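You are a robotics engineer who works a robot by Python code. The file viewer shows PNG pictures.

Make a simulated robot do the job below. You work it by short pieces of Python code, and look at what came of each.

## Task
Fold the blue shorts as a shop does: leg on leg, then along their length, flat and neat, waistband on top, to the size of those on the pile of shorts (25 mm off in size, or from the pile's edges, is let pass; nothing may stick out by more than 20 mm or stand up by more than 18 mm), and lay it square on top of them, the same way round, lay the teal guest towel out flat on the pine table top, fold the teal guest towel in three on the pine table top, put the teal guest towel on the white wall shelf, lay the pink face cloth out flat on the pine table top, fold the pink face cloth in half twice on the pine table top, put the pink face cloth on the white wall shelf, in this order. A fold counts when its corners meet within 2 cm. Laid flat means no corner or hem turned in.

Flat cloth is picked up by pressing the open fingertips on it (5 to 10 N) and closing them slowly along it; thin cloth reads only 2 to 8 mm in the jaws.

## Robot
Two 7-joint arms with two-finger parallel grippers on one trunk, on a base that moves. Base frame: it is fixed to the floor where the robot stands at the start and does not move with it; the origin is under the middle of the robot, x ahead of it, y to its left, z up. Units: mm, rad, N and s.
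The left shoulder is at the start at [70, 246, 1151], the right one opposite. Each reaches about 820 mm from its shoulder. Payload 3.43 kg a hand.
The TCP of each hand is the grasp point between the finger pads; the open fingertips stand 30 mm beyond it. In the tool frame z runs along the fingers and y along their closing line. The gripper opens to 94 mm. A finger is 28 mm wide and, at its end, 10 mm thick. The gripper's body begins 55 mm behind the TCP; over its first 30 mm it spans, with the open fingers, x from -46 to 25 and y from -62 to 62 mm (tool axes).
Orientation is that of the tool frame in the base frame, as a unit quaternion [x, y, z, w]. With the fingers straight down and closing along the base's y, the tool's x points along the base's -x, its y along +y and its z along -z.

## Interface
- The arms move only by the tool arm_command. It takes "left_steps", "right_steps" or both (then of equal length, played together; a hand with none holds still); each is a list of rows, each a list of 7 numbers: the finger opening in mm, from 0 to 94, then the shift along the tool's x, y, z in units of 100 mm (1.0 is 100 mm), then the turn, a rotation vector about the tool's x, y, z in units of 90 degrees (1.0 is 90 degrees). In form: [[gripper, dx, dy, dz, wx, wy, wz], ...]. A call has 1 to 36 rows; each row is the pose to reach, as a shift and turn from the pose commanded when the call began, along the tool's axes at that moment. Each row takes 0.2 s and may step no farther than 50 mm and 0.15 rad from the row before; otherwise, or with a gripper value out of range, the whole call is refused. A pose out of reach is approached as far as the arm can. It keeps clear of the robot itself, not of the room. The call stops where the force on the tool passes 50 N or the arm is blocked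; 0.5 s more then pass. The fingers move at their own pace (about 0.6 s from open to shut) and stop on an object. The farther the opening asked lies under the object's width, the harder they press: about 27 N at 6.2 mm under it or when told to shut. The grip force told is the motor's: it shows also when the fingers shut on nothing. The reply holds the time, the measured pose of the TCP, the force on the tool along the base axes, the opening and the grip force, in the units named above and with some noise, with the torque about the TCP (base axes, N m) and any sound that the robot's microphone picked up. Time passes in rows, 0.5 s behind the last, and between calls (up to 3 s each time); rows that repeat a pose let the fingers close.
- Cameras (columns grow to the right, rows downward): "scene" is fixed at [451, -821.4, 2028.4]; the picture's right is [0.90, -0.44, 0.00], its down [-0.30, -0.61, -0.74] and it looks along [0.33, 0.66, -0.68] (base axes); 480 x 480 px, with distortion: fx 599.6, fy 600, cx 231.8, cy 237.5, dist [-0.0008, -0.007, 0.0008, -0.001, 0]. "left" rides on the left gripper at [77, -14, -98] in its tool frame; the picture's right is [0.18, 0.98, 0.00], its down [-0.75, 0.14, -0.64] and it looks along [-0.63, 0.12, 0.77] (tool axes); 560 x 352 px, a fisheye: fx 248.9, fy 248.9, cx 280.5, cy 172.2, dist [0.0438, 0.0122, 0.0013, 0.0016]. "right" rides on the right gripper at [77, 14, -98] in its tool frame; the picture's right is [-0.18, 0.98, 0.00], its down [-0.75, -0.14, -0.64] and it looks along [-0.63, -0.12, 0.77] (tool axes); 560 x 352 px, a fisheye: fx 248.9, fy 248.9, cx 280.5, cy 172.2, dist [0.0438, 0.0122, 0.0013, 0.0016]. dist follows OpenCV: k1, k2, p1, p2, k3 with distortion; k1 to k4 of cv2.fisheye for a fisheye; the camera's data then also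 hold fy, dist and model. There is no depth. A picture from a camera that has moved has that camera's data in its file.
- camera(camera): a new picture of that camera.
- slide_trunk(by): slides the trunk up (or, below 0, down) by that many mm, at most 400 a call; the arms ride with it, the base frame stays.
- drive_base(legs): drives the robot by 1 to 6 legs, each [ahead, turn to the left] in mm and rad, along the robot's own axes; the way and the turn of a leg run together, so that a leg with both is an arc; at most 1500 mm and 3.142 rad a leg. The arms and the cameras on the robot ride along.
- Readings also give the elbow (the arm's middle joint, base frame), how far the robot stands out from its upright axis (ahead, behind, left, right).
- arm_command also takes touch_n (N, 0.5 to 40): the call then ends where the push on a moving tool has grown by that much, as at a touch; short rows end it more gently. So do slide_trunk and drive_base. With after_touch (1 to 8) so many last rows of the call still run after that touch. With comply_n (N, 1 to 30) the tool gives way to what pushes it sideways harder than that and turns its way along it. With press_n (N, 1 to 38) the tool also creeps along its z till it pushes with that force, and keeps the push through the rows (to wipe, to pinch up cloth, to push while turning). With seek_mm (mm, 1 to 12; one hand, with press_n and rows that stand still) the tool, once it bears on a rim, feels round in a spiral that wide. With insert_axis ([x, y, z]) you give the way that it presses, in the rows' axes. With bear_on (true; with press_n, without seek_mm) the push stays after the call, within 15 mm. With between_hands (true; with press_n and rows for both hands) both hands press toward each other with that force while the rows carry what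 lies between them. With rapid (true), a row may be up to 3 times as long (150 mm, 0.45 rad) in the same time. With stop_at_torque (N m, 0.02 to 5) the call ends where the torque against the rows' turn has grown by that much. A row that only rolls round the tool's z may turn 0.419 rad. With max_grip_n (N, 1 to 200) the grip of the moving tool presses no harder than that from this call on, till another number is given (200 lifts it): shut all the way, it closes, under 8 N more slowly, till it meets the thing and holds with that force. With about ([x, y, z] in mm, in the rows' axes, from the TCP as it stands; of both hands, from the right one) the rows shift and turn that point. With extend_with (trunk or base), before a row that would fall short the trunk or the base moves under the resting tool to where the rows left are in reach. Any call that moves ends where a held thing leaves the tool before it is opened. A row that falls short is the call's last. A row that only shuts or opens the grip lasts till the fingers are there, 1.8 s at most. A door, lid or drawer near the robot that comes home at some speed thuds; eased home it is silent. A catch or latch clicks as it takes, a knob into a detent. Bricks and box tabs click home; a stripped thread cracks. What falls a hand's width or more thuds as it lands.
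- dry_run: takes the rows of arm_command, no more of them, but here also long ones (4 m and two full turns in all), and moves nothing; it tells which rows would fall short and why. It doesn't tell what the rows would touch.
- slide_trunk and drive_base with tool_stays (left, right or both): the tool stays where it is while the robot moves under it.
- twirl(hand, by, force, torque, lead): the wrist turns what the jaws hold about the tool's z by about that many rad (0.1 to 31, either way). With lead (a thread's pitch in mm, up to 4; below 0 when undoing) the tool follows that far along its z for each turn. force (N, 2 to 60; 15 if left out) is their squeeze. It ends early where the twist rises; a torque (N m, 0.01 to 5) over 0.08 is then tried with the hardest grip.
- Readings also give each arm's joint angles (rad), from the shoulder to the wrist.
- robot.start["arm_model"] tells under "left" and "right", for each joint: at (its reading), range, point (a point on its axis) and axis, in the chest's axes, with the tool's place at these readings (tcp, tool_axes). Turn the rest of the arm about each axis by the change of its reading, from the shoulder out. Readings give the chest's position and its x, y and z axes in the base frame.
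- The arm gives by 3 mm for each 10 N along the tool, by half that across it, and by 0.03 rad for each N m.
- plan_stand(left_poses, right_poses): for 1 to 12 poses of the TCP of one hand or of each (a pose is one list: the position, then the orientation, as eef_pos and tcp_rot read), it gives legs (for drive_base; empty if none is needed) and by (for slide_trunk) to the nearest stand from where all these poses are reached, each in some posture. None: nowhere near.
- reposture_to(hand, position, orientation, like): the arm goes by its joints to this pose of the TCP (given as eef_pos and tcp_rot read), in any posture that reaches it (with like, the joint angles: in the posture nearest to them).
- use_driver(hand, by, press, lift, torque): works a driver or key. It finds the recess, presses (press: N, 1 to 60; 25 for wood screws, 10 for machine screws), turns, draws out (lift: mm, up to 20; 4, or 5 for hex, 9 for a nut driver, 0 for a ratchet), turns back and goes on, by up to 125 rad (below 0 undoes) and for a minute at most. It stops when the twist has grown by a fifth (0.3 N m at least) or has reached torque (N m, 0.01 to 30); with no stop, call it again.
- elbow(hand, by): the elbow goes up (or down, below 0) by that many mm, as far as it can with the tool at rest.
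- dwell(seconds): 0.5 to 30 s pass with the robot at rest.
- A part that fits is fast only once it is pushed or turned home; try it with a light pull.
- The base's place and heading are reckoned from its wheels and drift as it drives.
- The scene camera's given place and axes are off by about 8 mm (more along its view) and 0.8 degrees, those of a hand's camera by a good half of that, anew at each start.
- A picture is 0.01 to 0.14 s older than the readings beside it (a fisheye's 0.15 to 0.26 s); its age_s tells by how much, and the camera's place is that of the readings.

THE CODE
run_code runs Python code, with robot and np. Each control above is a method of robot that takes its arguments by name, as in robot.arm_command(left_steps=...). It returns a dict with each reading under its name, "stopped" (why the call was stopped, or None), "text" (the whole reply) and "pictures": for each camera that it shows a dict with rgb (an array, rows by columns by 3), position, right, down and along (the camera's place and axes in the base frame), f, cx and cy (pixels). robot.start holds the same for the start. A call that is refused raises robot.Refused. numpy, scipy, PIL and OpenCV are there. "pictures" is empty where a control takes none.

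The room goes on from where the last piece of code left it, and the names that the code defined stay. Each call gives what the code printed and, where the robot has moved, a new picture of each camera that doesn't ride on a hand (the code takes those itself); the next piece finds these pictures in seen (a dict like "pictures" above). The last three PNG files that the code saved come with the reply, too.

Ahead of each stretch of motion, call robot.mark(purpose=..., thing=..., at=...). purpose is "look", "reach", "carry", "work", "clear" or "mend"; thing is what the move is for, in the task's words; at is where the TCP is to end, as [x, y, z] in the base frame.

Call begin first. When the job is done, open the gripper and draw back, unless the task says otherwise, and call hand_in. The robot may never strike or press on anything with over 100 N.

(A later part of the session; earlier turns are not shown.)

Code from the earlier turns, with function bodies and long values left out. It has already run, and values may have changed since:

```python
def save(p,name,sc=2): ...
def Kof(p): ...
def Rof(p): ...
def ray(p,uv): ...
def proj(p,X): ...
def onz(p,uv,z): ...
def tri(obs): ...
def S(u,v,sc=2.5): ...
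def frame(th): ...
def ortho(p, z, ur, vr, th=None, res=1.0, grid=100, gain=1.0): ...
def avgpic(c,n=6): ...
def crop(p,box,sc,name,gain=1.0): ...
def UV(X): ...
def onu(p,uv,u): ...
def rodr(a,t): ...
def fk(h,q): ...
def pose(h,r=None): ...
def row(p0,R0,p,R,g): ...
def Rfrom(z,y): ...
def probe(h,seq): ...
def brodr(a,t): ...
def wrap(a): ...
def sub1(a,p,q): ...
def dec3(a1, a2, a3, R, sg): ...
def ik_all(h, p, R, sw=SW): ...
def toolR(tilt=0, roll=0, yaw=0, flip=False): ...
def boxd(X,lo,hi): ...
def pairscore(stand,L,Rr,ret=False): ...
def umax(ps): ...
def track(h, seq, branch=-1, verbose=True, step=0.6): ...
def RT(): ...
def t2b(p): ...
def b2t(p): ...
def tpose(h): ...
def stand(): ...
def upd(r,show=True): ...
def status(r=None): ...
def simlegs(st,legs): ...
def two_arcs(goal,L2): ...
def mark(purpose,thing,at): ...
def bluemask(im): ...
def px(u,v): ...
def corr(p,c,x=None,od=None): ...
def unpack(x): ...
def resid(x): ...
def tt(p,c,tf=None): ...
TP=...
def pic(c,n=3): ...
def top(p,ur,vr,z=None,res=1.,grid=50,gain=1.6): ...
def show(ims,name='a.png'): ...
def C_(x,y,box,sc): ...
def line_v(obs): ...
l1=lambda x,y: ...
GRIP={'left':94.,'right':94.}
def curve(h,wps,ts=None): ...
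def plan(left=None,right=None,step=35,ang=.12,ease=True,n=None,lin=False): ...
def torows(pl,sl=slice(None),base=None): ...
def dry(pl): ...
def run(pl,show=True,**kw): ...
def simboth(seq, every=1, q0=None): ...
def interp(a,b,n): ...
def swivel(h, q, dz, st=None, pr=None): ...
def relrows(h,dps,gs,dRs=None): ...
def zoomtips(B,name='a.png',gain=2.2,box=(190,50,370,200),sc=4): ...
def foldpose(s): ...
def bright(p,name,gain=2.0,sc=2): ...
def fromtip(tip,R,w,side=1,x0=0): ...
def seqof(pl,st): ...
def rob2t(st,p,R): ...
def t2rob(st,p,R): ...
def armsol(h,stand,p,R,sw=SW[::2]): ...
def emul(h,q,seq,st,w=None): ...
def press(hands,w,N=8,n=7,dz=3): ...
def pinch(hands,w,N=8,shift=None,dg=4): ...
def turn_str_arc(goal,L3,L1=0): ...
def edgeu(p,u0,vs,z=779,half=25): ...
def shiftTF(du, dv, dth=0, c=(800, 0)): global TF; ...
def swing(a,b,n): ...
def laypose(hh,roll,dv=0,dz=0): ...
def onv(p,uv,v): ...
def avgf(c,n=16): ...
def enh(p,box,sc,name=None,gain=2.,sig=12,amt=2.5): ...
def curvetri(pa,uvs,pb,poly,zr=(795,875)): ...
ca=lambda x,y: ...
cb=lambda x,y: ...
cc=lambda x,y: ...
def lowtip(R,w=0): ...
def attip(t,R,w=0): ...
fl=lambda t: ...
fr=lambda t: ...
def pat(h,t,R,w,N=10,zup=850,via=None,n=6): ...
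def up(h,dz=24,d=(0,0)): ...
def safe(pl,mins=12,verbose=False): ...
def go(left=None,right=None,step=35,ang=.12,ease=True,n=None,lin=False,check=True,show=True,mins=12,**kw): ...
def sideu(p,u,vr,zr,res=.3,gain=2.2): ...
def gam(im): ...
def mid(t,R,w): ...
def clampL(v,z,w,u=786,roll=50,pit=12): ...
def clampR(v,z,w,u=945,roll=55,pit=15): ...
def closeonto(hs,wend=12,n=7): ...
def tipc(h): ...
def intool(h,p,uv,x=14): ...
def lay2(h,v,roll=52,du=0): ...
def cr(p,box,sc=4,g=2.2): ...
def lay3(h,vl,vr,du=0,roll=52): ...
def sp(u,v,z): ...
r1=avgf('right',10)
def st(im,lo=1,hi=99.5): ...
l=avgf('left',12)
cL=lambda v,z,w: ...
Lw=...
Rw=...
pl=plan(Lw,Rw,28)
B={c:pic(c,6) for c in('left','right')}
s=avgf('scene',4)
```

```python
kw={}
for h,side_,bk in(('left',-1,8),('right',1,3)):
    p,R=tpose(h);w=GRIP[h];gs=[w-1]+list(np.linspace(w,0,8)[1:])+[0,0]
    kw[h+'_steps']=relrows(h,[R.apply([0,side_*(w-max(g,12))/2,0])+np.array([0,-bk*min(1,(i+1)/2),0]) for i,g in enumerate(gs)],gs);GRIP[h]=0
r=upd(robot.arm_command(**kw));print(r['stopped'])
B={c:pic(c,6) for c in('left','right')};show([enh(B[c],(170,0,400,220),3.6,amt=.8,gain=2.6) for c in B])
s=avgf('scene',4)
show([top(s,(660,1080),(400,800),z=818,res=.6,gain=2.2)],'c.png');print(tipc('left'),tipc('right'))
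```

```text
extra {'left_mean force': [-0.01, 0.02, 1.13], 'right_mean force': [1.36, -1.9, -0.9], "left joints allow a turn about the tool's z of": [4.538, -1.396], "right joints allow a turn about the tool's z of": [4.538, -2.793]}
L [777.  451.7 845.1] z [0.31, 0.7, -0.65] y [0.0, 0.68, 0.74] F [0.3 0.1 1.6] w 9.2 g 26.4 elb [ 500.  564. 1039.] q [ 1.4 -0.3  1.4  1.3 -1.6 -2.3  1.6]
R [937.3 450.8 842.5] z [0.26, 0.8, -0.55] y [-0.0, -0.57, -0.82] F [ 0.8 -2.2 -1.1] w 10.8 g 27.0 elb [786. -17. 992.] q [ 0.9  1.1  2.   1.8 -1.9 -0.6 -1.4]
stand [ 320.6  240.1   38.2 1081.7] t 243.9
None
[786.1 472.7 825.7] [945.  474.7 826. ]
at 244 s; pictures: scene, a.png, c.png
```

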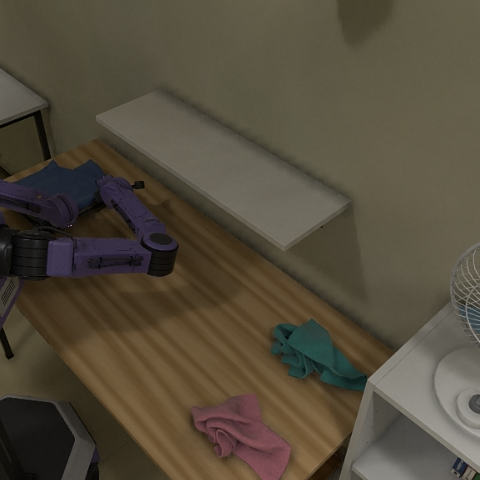

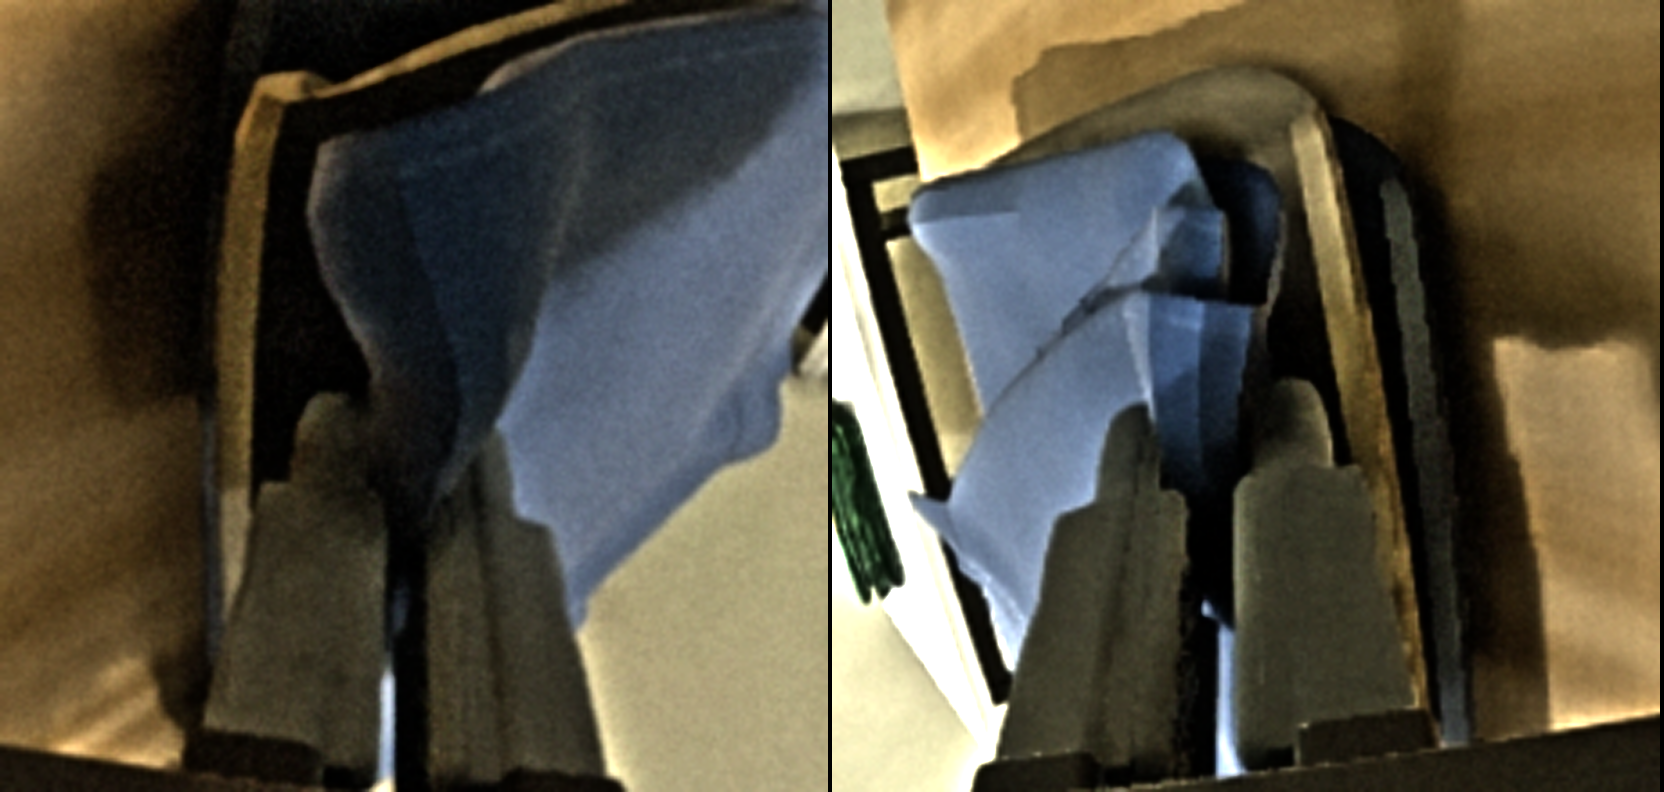

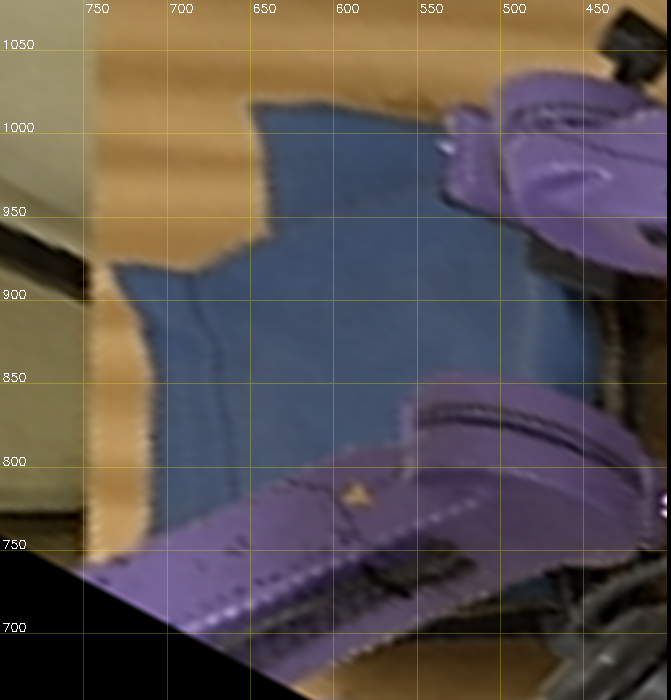

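```python
print(intool('left',B['left'],(285,147)),intool('right',B['right'],(272,136)))
def lay4(h,v,roll=52,du=0,vl=473,vr=478):
    out=[]
    for u,v0,fl,pit in((786,vl,False,18),(945,vr,True,21)):
        R=toolR(pit,roll=roll,yaw=2,flip=fl);out.append((np.array([u+du-v*.06,v0+v,824+h])-R.apply([0,0,30]),R,0))
    return out
W=[lay4(*p) for p in[(40,8,52),(105,60,46),(170,138,44),(228,212,46),(256,258,50),(240,270,52),(190,252),(150,198),(100,135),(50,74),(18,34),(8,18)]]
pl=plan([w[0] for w in W],[w[1] for w in W],step=22)
ok=safe(pl,8) and dry(pl)
if ok:
    mark('mend','blue shorts',W[-1][0][0]);r=run(pl);print(r['stopped'])
    s=avgf('scene',6);l=avgf('left',4);r_=avgf('right',4)
    show([cr(r_,(180,0,400,200),4),cr(l,(170,0,430,200),4,2.6)],'a.png')
    show([top(s,(660,1080),(560,830),z=818,res=.6,gain=2.2),top(TP['S'],(660,1080),(560,830),z=807,res=.6,gain=2.2)],'c.png')
    show([top(l,(660,1080),(400,830),z=818,res=.6,gain=2.2),top(r_,(660,1080),(400,830),z=818,res=.6,gain=2.2)],'b.png')
```

```text
[14.  -0.7 -1.6] [14.  -0.4  6. ]
safe {'left': {'table': 53}, 'right': {'shelf': 15, 'table': 43}} gap 41 Eend {'left': array([ 494.,  563., 1019.]), 'right': array([790.,   7., 988.])}
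dry 41 every row is in reach
extra {"left joints allow a turn about the tool's z of": [2.967, -1.396], "right joints allow a turn about the tool's z of": [4.363, -2.967]}
L [775.6 468.4 849.7] z [0.28, 0.76, -0.58] y [-0.02, 0.61, 0.79] F [ 0.1 -0.9 -1.3] w 9.0 g 26.2 elb [ 497.  565. 1023.] q [ 1.4 -0.3  1.4  1.3 -1.6 -2.4  1.7]
R [934.2 474.  848.5] z [0.33, 0.75, -0.58] y [0.02, -0.61, -0.79] F [ 0.6 -1.2 -1.6] w 10.6 g 26.9 elb [792.   6. 984.] q [ 0.9  1.   2.   1.8 -2.1 -0.7 -1.2]
stand [ 320.6  240.1   38.2 1081.9] t 253.3
None
at 253 s; pictures: scene, a.png, c.png, b.png
```

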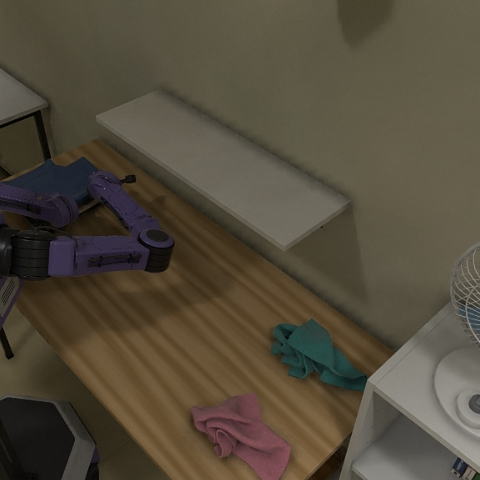

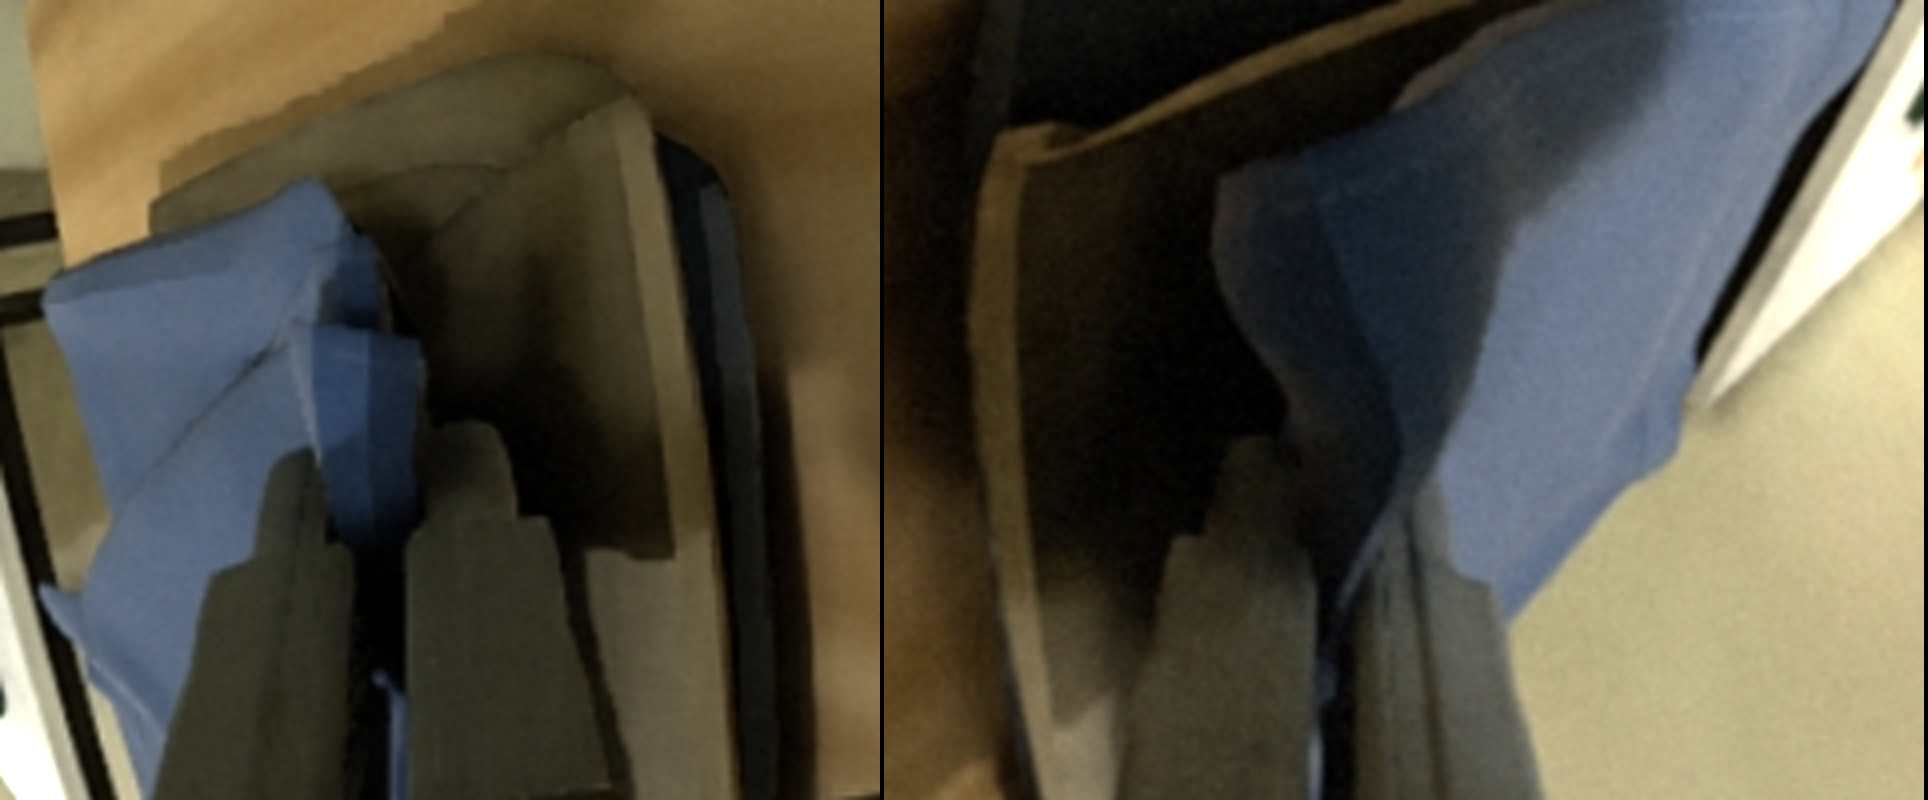

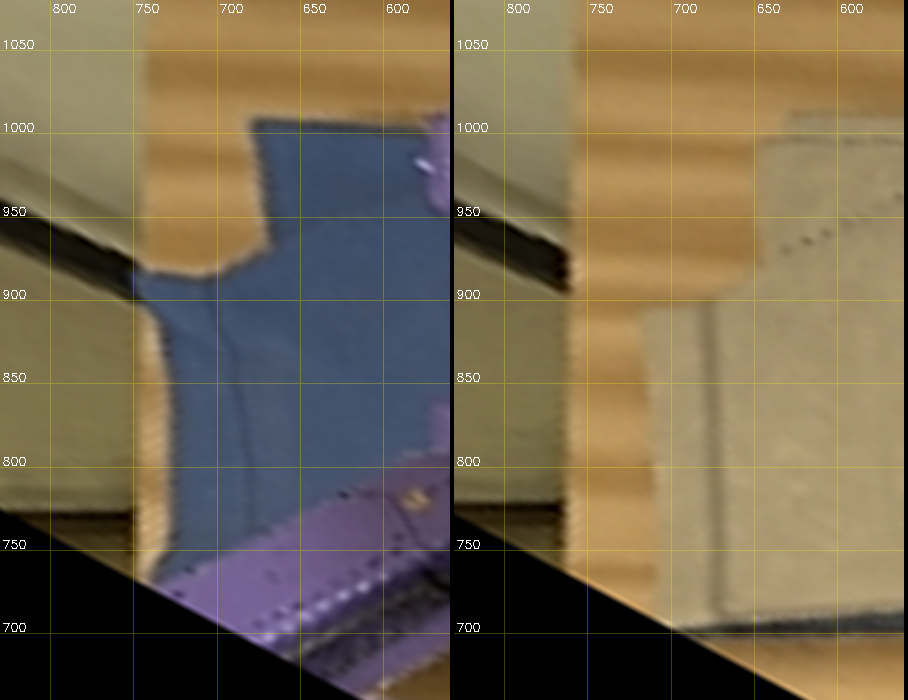

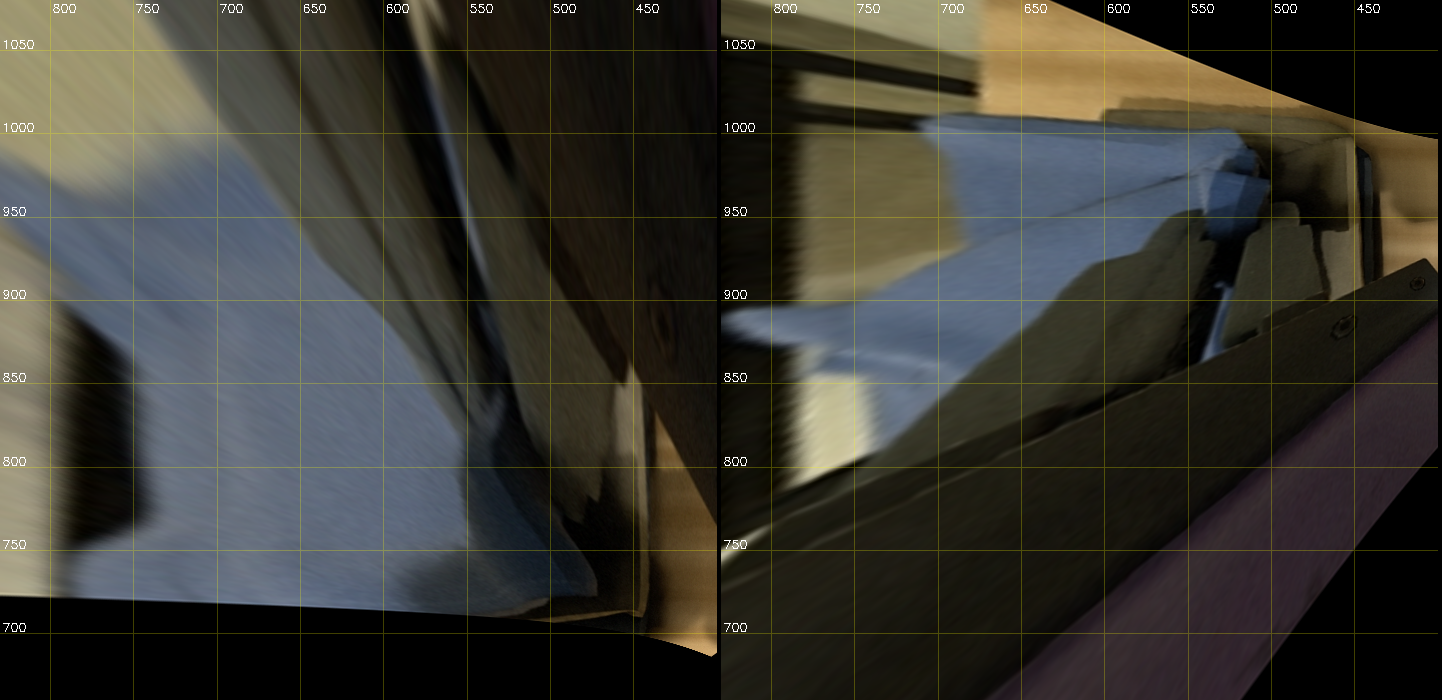

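```python
w=lay4(2,7)
mark('mend','blue shorts',w[0][0])
r=go([w[0]],[w[1]],step=5,mins=8,check=False,show=False)
mark('clear','blue shorts',w[0][0]+[0,-50,12])
Wd=26;kw={}
for h,sg in(('left',1),('right',-1)):
    p,R=tpose(h);o=R.apply([0,sg*(Wd-10)/2,0])
    d=[o*.5,o,o]+[o+np.array([0,-a,b]) for a,b in[(4,0),(12,0),(22,-1),(32,-3),(42,-3),(50,4),(54,14)]]
    kw[h+'_steps']=relrows(h,d,[18]+[Wd]*9);GRIP[h]=Wd
r=upd(robot.arm_command(**kw))
s=avgf('scene',6);l=avgf('left',4);r_=avgf('right',4)
show([cr(r_,(140,0,400,200),3.5),cr(l,(190,0,450,200),3.5,2.6)],'a.png')
show([top(s,(660,1080),(420,800),z=818,res=.6,gain=2.2),top(TP['S'],(660,1080),(420,800),z=807,res=.6,gain=2.2)],'c.png')
show([top(l,(660,1080),(400,830),z=818,res=.6,gain=2.2),top(r_,(660,1080),(400,830),z=812,res=.6,gain=2.2)],'b.png')
```

```text
extra {'left hand out of reach, approached as far as the arm can': "row 9 (row 9: the arm would meet the robot's body; short by 9.0 mm and 0.0 rad)", "left joints allow a turn about the tool's z of": [4.712, -1.222], "right joints allow a turn about the tool's z of": [4.363, -1.92]}
L [777.4 419.2 847.6] z [0.28, 0.76, -0.59] y [-0.03, 0.61, 0.79] F [-0.  -2.2 -0.7] w 26.0 g 0.0 elb [ 506.  522. 1018.] q [ 1.3 -0.4  1.4  1.2 -1.6 -2.5  1.7]
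R [934.4 416.9 853.9] z [0.33, 0.75, -0.57] y [0.03, -0.61, -0.79] F [ 0.3 -1.8 -1.3] w 25.6 g 0.0 elb [ 778.  -45. 1011.] q [ 0.9  1.2  2.   1.9 -2.1 -0.6 -1.2]
stand [ 320.6  240.1   38.2 1081.5] t 256.9
at 257 s; pictures: scene, a.png, c.png, b.png
```

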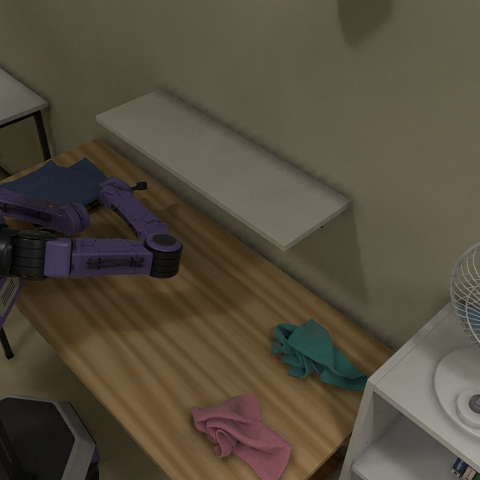

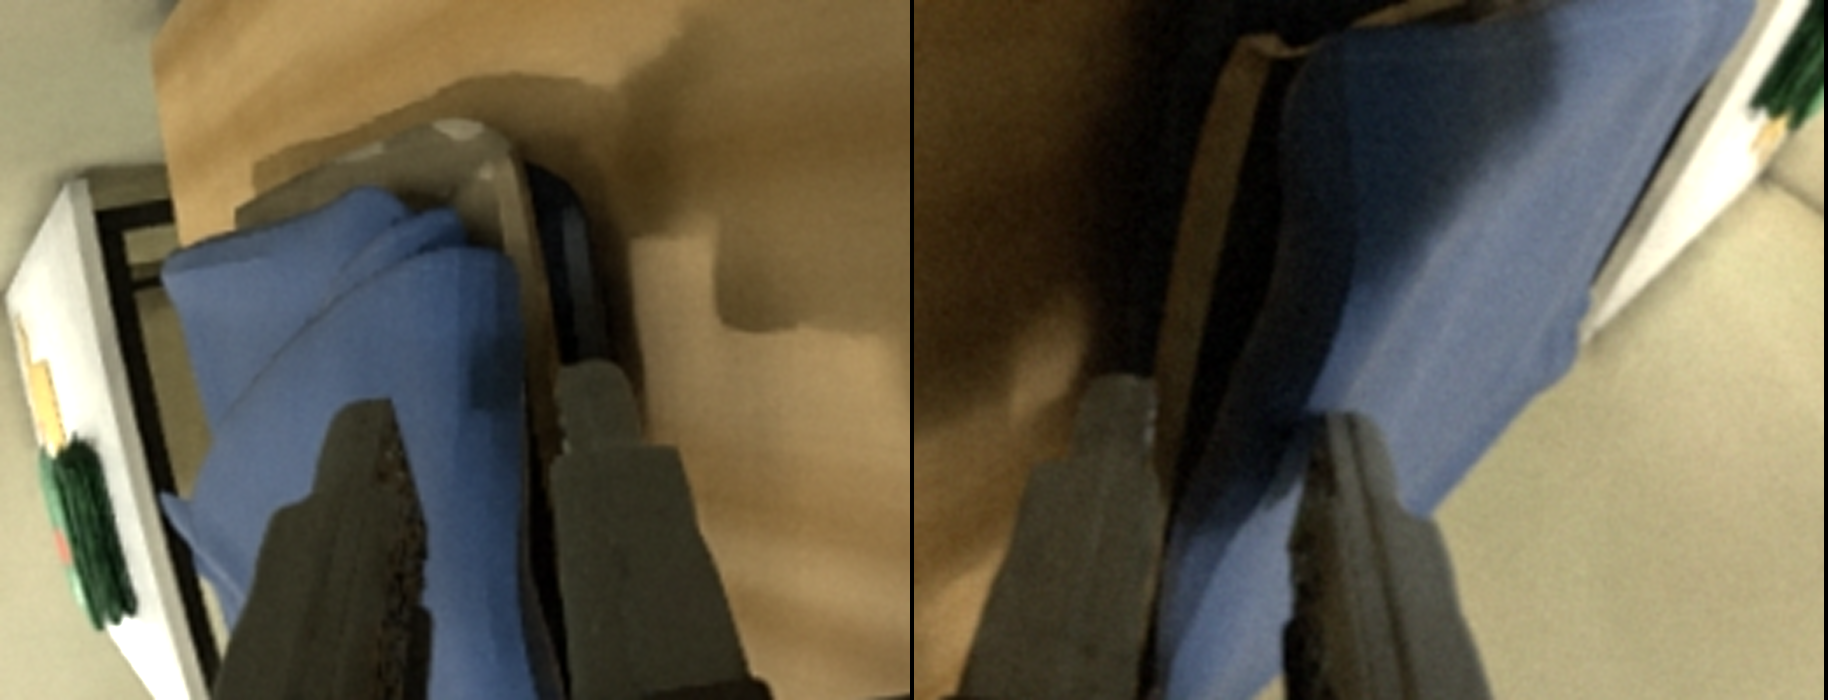

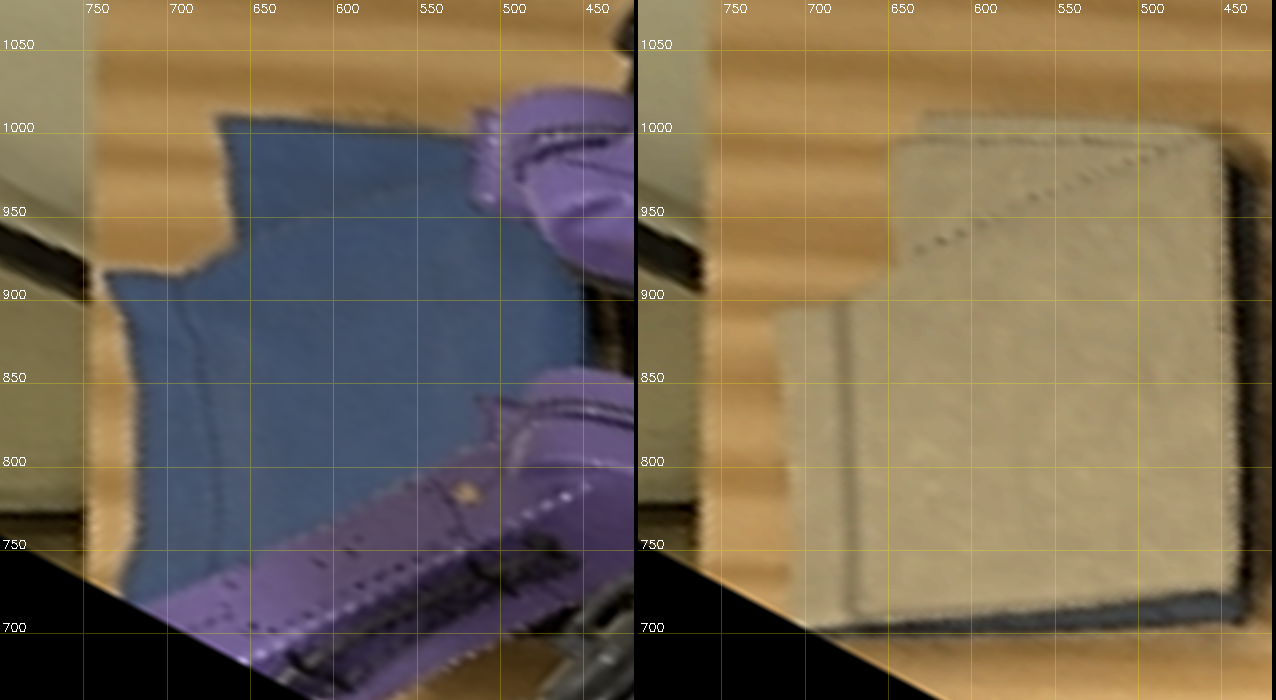

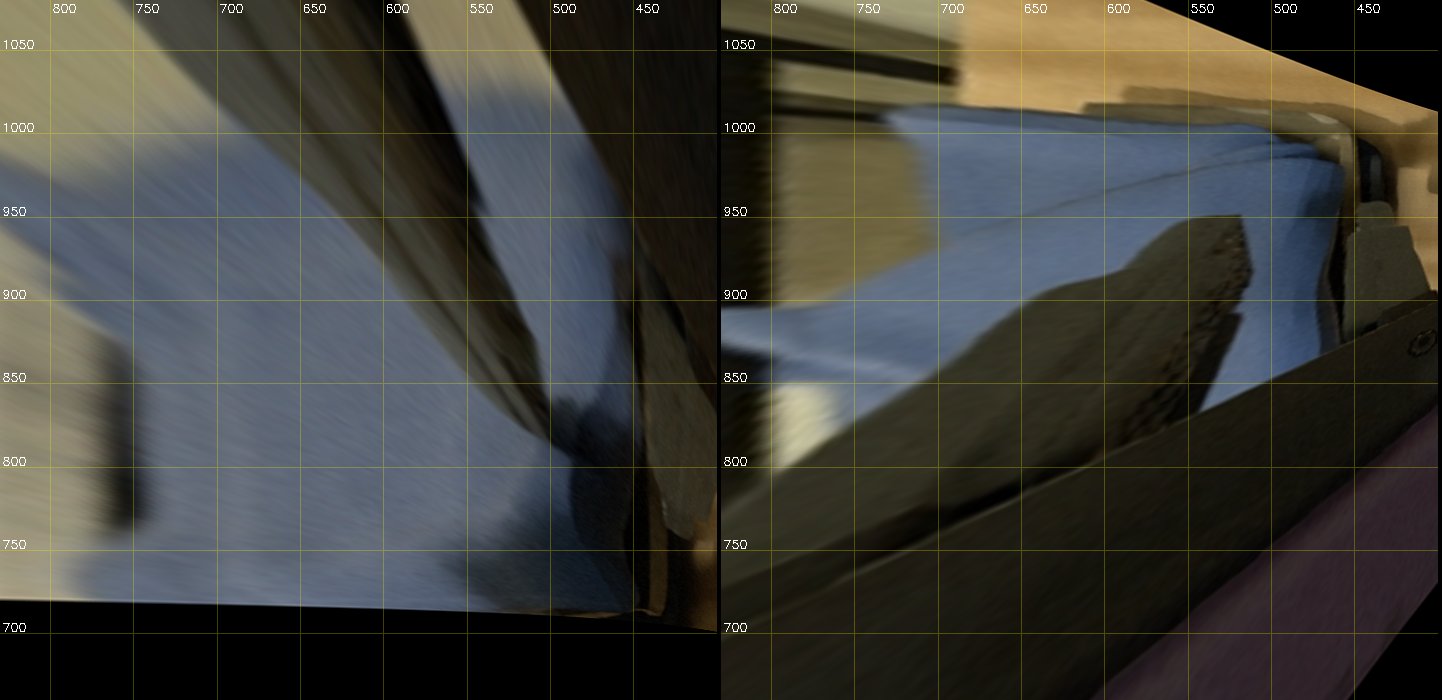

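```python
mark('clear','blue shorts',(645,560,868))
RR=toolR(20,roll=25,yaw=2,flip=True)
r=go([(np.array([765,425,885.]),toolR(22,roll=45,yaw=2),22),(np.array([690,490,895.]),toolR(52,roll=15),14),(np.array([645,560,868.]),toolR(72),10)],
     [(np.array([928,415,880.]),toolR(21,roll=47,yaw=2,flip=True),22),(np.array([912,450,905.]),toolR(20,roll=34,yaw=2,flip=True),14),(np.array([905,480,915.]),RR,10)],step=30)
l=avgf('left',8);r1=avgf('right',4);s=avgf('scene',5)
print(l['position'])
show([cr(l,(0,0,560,352),1.7,2.0),top(r1,(800,1050),(400,780),z=815,res=.5,gain=2.2)],'a.png')
show([np.vstack([sideu(l,725,(400,780),(780,870)),sideu(l,900,(400,780),(780,870))])],'b.png')
show([top(s,(660,1080),(400,800),z=818,res=.6,gain=2.2),top(TP['S'],(660,1080),(400,800),z=807,res=.6,gain=2.2)],'c.png')
```

```text
safe {'left': {'table': 28}, 'right': {'shelf': 44, 'table': 55}} gap 46 Eend {'left': array([151., 667., 874.]), 'right': array([ 813.,   71., 1030.])}
dry 14 every row is in reach
extra {"left joints allow a turn about the tool's z of": [3.84, -2.443], "right joints allow a turn about the tool's z of": [4.014, -1.92]}
L [645.1 560.7 867.9] z [0.95, -0.0, -0.31] y [0.0, 1.0, -0.0] F [-0.9 -2.2 -1. ] w 9.9 g 0.0 elb [151. 672. 878.] q [ 0.2  0.8  2.4  2.4 -2.9 -0.8  0.9]
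R [905.2 480.4 914.9] z [0.33, 0.41, -0.85] y [0.03, -0.91, -0.42] F [ 0.6 -1.2 -1.1] w 10.1 g 0.0 elb [ 817.   71. 1029.] q [ 1.3  0.8  1.9  1.8 -1.6 -1.6 -1. ]
stand [ 320.6  240.1   38.2 1082.1] t 261.1
[526.4 545.8 824.3]
at 261 s; pictures: scene, a.png, b.png, c.png
```

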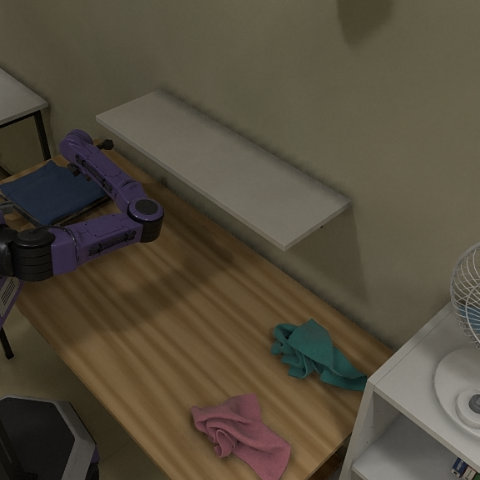

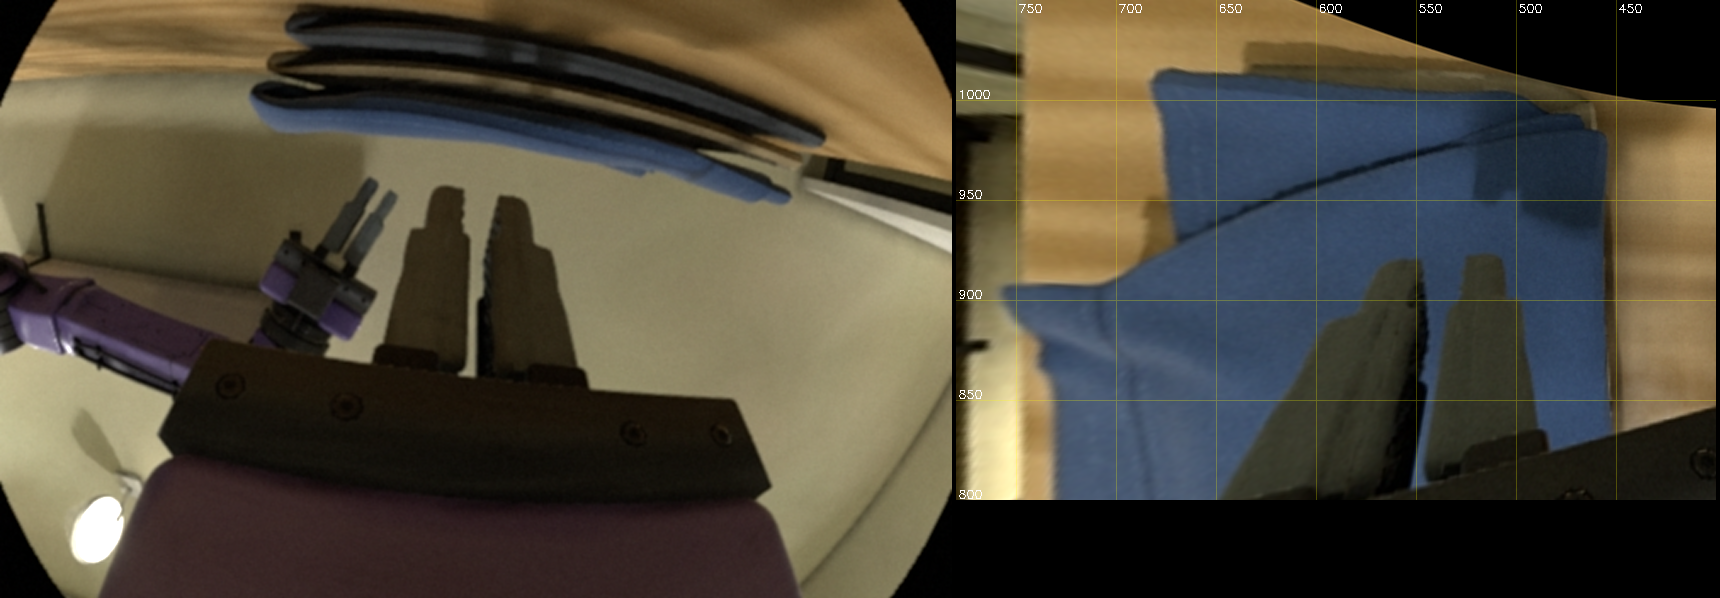

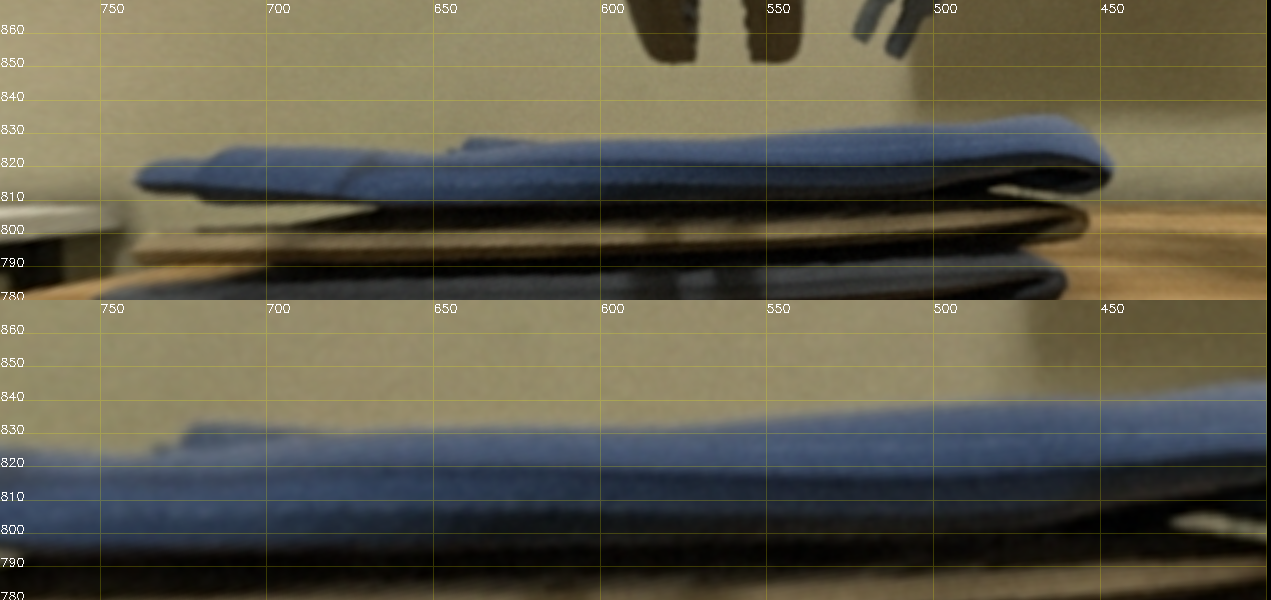

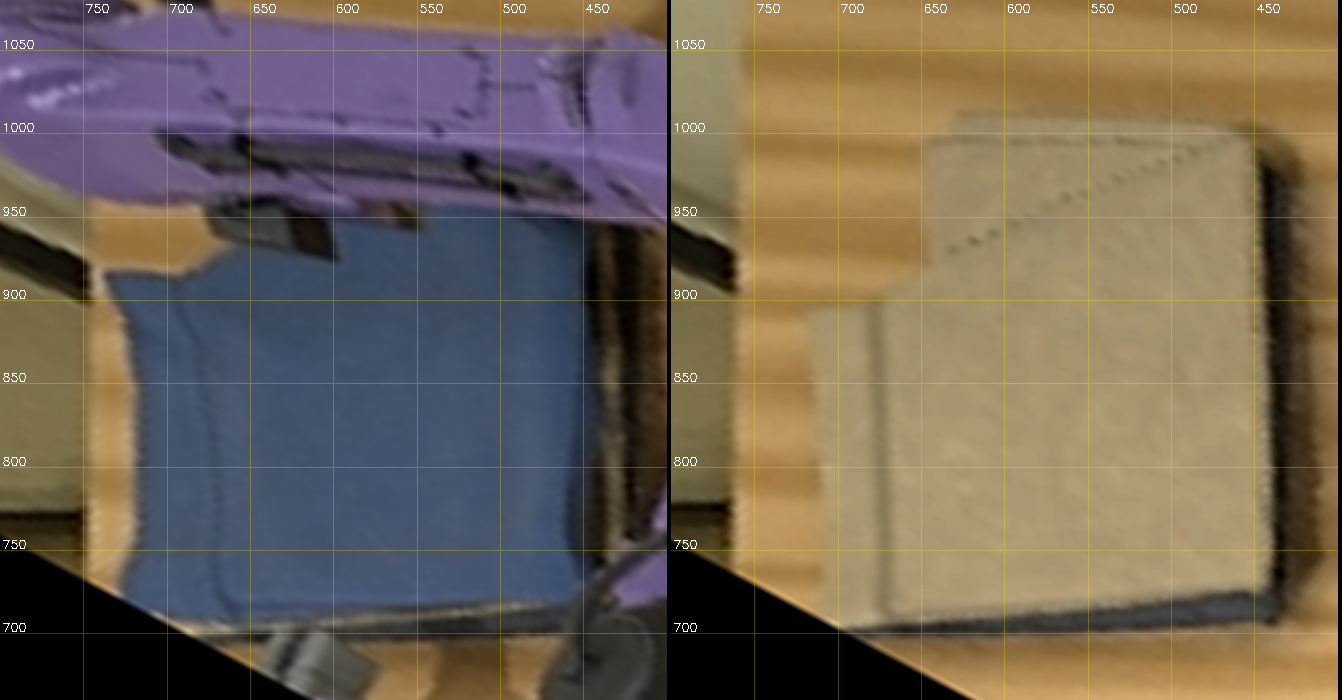

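```python
RLp=toolR(14,roll=0);RRp=toolR(20,roll=14,yaw=2,flip=True)
tl=np.array([738,470,842.]);tr=np.array([928,470,840.])
Lw=[(np.array([680,515,895.]),toolR(48),10),attip(tl+[-4,4,18],toolR(22),10),attip(tl,RLp,10)]
Rw=[attip(tr+[-8,12,36],toolR(20,roll=20,yaw=2,flip=True),10),attip(tr+[-2,2,16],RRp,10),attip(tr,RRp,10)]
pl=plan(Lw,Rw,25)
if safe(pl,10) and dry(pl):
    mark('work','blue shorts',Lw[-1][0]);run(pl,False)
    d=[(0,0,-5),(0,0,-10),(0,0,-14),(0,0,-16),(0,0,-16),(0,0,-16),(0,0,-16)]
    r=upd(robot.arm_command(left_steps=relrows('left',d,[10]*7),right_steps=relrows('right',d,[10]*7),press_n=12))
    for h in('left','right'): p,R=tpose(h);print(p+lowtip(R,10))
    l=avgf('left',3);r1=avgf('right',3);show([cr(l,(0,0,560,352),1.6,2.0),cr(r1,(0,0,560,352),1.6,2.0)])
```

```text
safe {'left': {'table': 32}, 'right': {'shelf': 28}} gap 70 Eend {'left': array([426., 613., 924.]), 'right': array([ 813.,  101., 1025.])}
dry 11 every row is in reach
extra {'left_mean force': [-1.85, 0.51, 14.29], 'right_mean force': [-0.34, -5.29, 11.83], "left joints allow a turn about the tool's z of": [4.189, -1.745], "right joints allow a turn about the tool's z of": [4.189, -1.745]}
L [746.3 468.  850.8] z [0.24, 0.0, -0.97] y [0.0, 1.0, 0.0] F [-1.2  0.9 13.4] w 9.9 g 0.0 elb [424. 623. 926.] q [ 1.   0.1  2.1  1.6 -1.6 -2.2  1.3]
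R [933.8 479.4 851.6] z [0.34, 0.23, -0.91] y [0.04, -0.97, -0.24] F [-1.7 -5.  11.5] w 10.2 g 0.0 elb [ 815.  106. 1016.] q [ 1.3  0.7  1.8  1.6 -1.7 -1.6 -1.1]
stand [ 320.5  240.2   38.2 1081.4] t 265.2
[739.9 468.1 818.3]
[931.4 472.6 816. ]
at 265 s; pictures: scene, a.png
```

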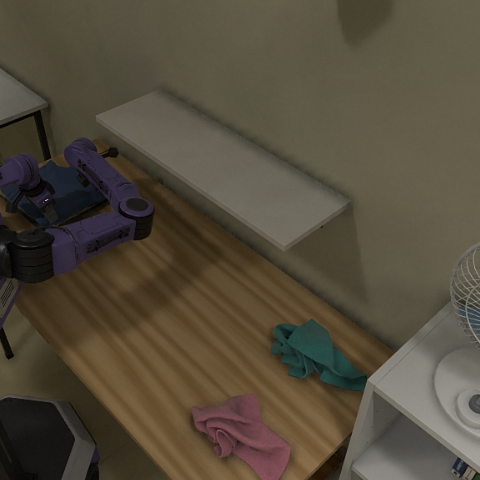

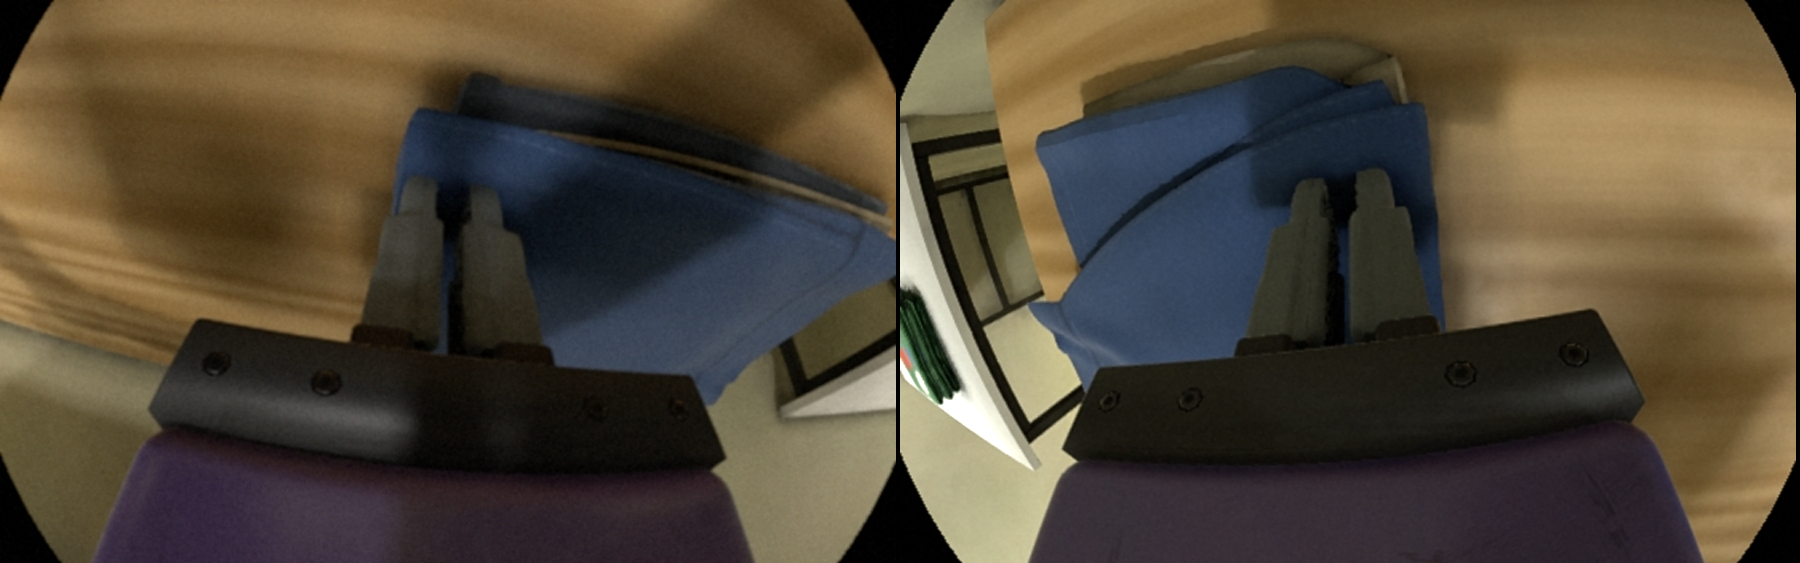

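```python
mark('clear','blue shorts',(640,560,868))
r=go([up('left',26),(np.array([690,510,895.]),toolR(48),10),(np.array([640,560,868.]),toolR(72),10)],
     [up('right',26),(np.array([915,478,895.]),toolR(20,roll=20,yaw=2,flip=True),10),(np.array([890,470,920.]),toolR(20,roll=22,yaw=10,flip=True),10)],step=30)
l=avgf('left',8);r1=avgf('right',4);s=avgf('scene',5)
print(l['position'])
show([cr(l,(0,0,560,352),1.7,2.0),top(r1,(800,1050),(400,780),z=815,res=.5,gain=2.2)],'a.png')
show([np.vstack([sideu(l,725,(400,780),(780,870)),sideu(l,900,(400,780),(780,870))])],'b.png')
show([top(s,(660,1080),(400,800),z=818,res=.6,gain=2.2),top(TP['S'],(660,1080),(400,800),z=807,res=.6,gain=2.2)],'c.png')
```

```text
safe {'left': {'table': 28}, 'right': {'shelf': 38}} gap 68 Eend {'left': array([145., 665., 874.]), 'right': array([ 813.,   62., 1033.])}
dry 12 every row is in reach
extra {"left joints allow a turn about the tool's z of": [3.84, -2.443], "right joints allow a turn about the tool's z of": [4.189, -1.745]}
L [642.  561.  861.7] z [0.95, -0.0, -0.31] y [0.0, 1.0, -0.0] F [-1.2 -2.6 -0.4] w 9.9 g 0.0 elb [144. 660. 870.] q [ 0.1  0.8  2.4  2.4 -2.9 -0.7  0.8]
R [893.4 470.9 912.2] z [0.27, 0.41, -0.87] y [0.15, -0.91, -0.38] F [ 0.6 -1.  -0.9] w 10.1 g 0.0 elb [ 817.   62. 1031.] q [ 1.3  0.9  1.9  1.8 -1.6 -1.6 -1.2]
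stand [ 320.6  240.1   38.2 1082.1] t 268.2
[523.3 545.6 818.7]
at 268 s; pictures: scene, a.png, b.png, c.png
```

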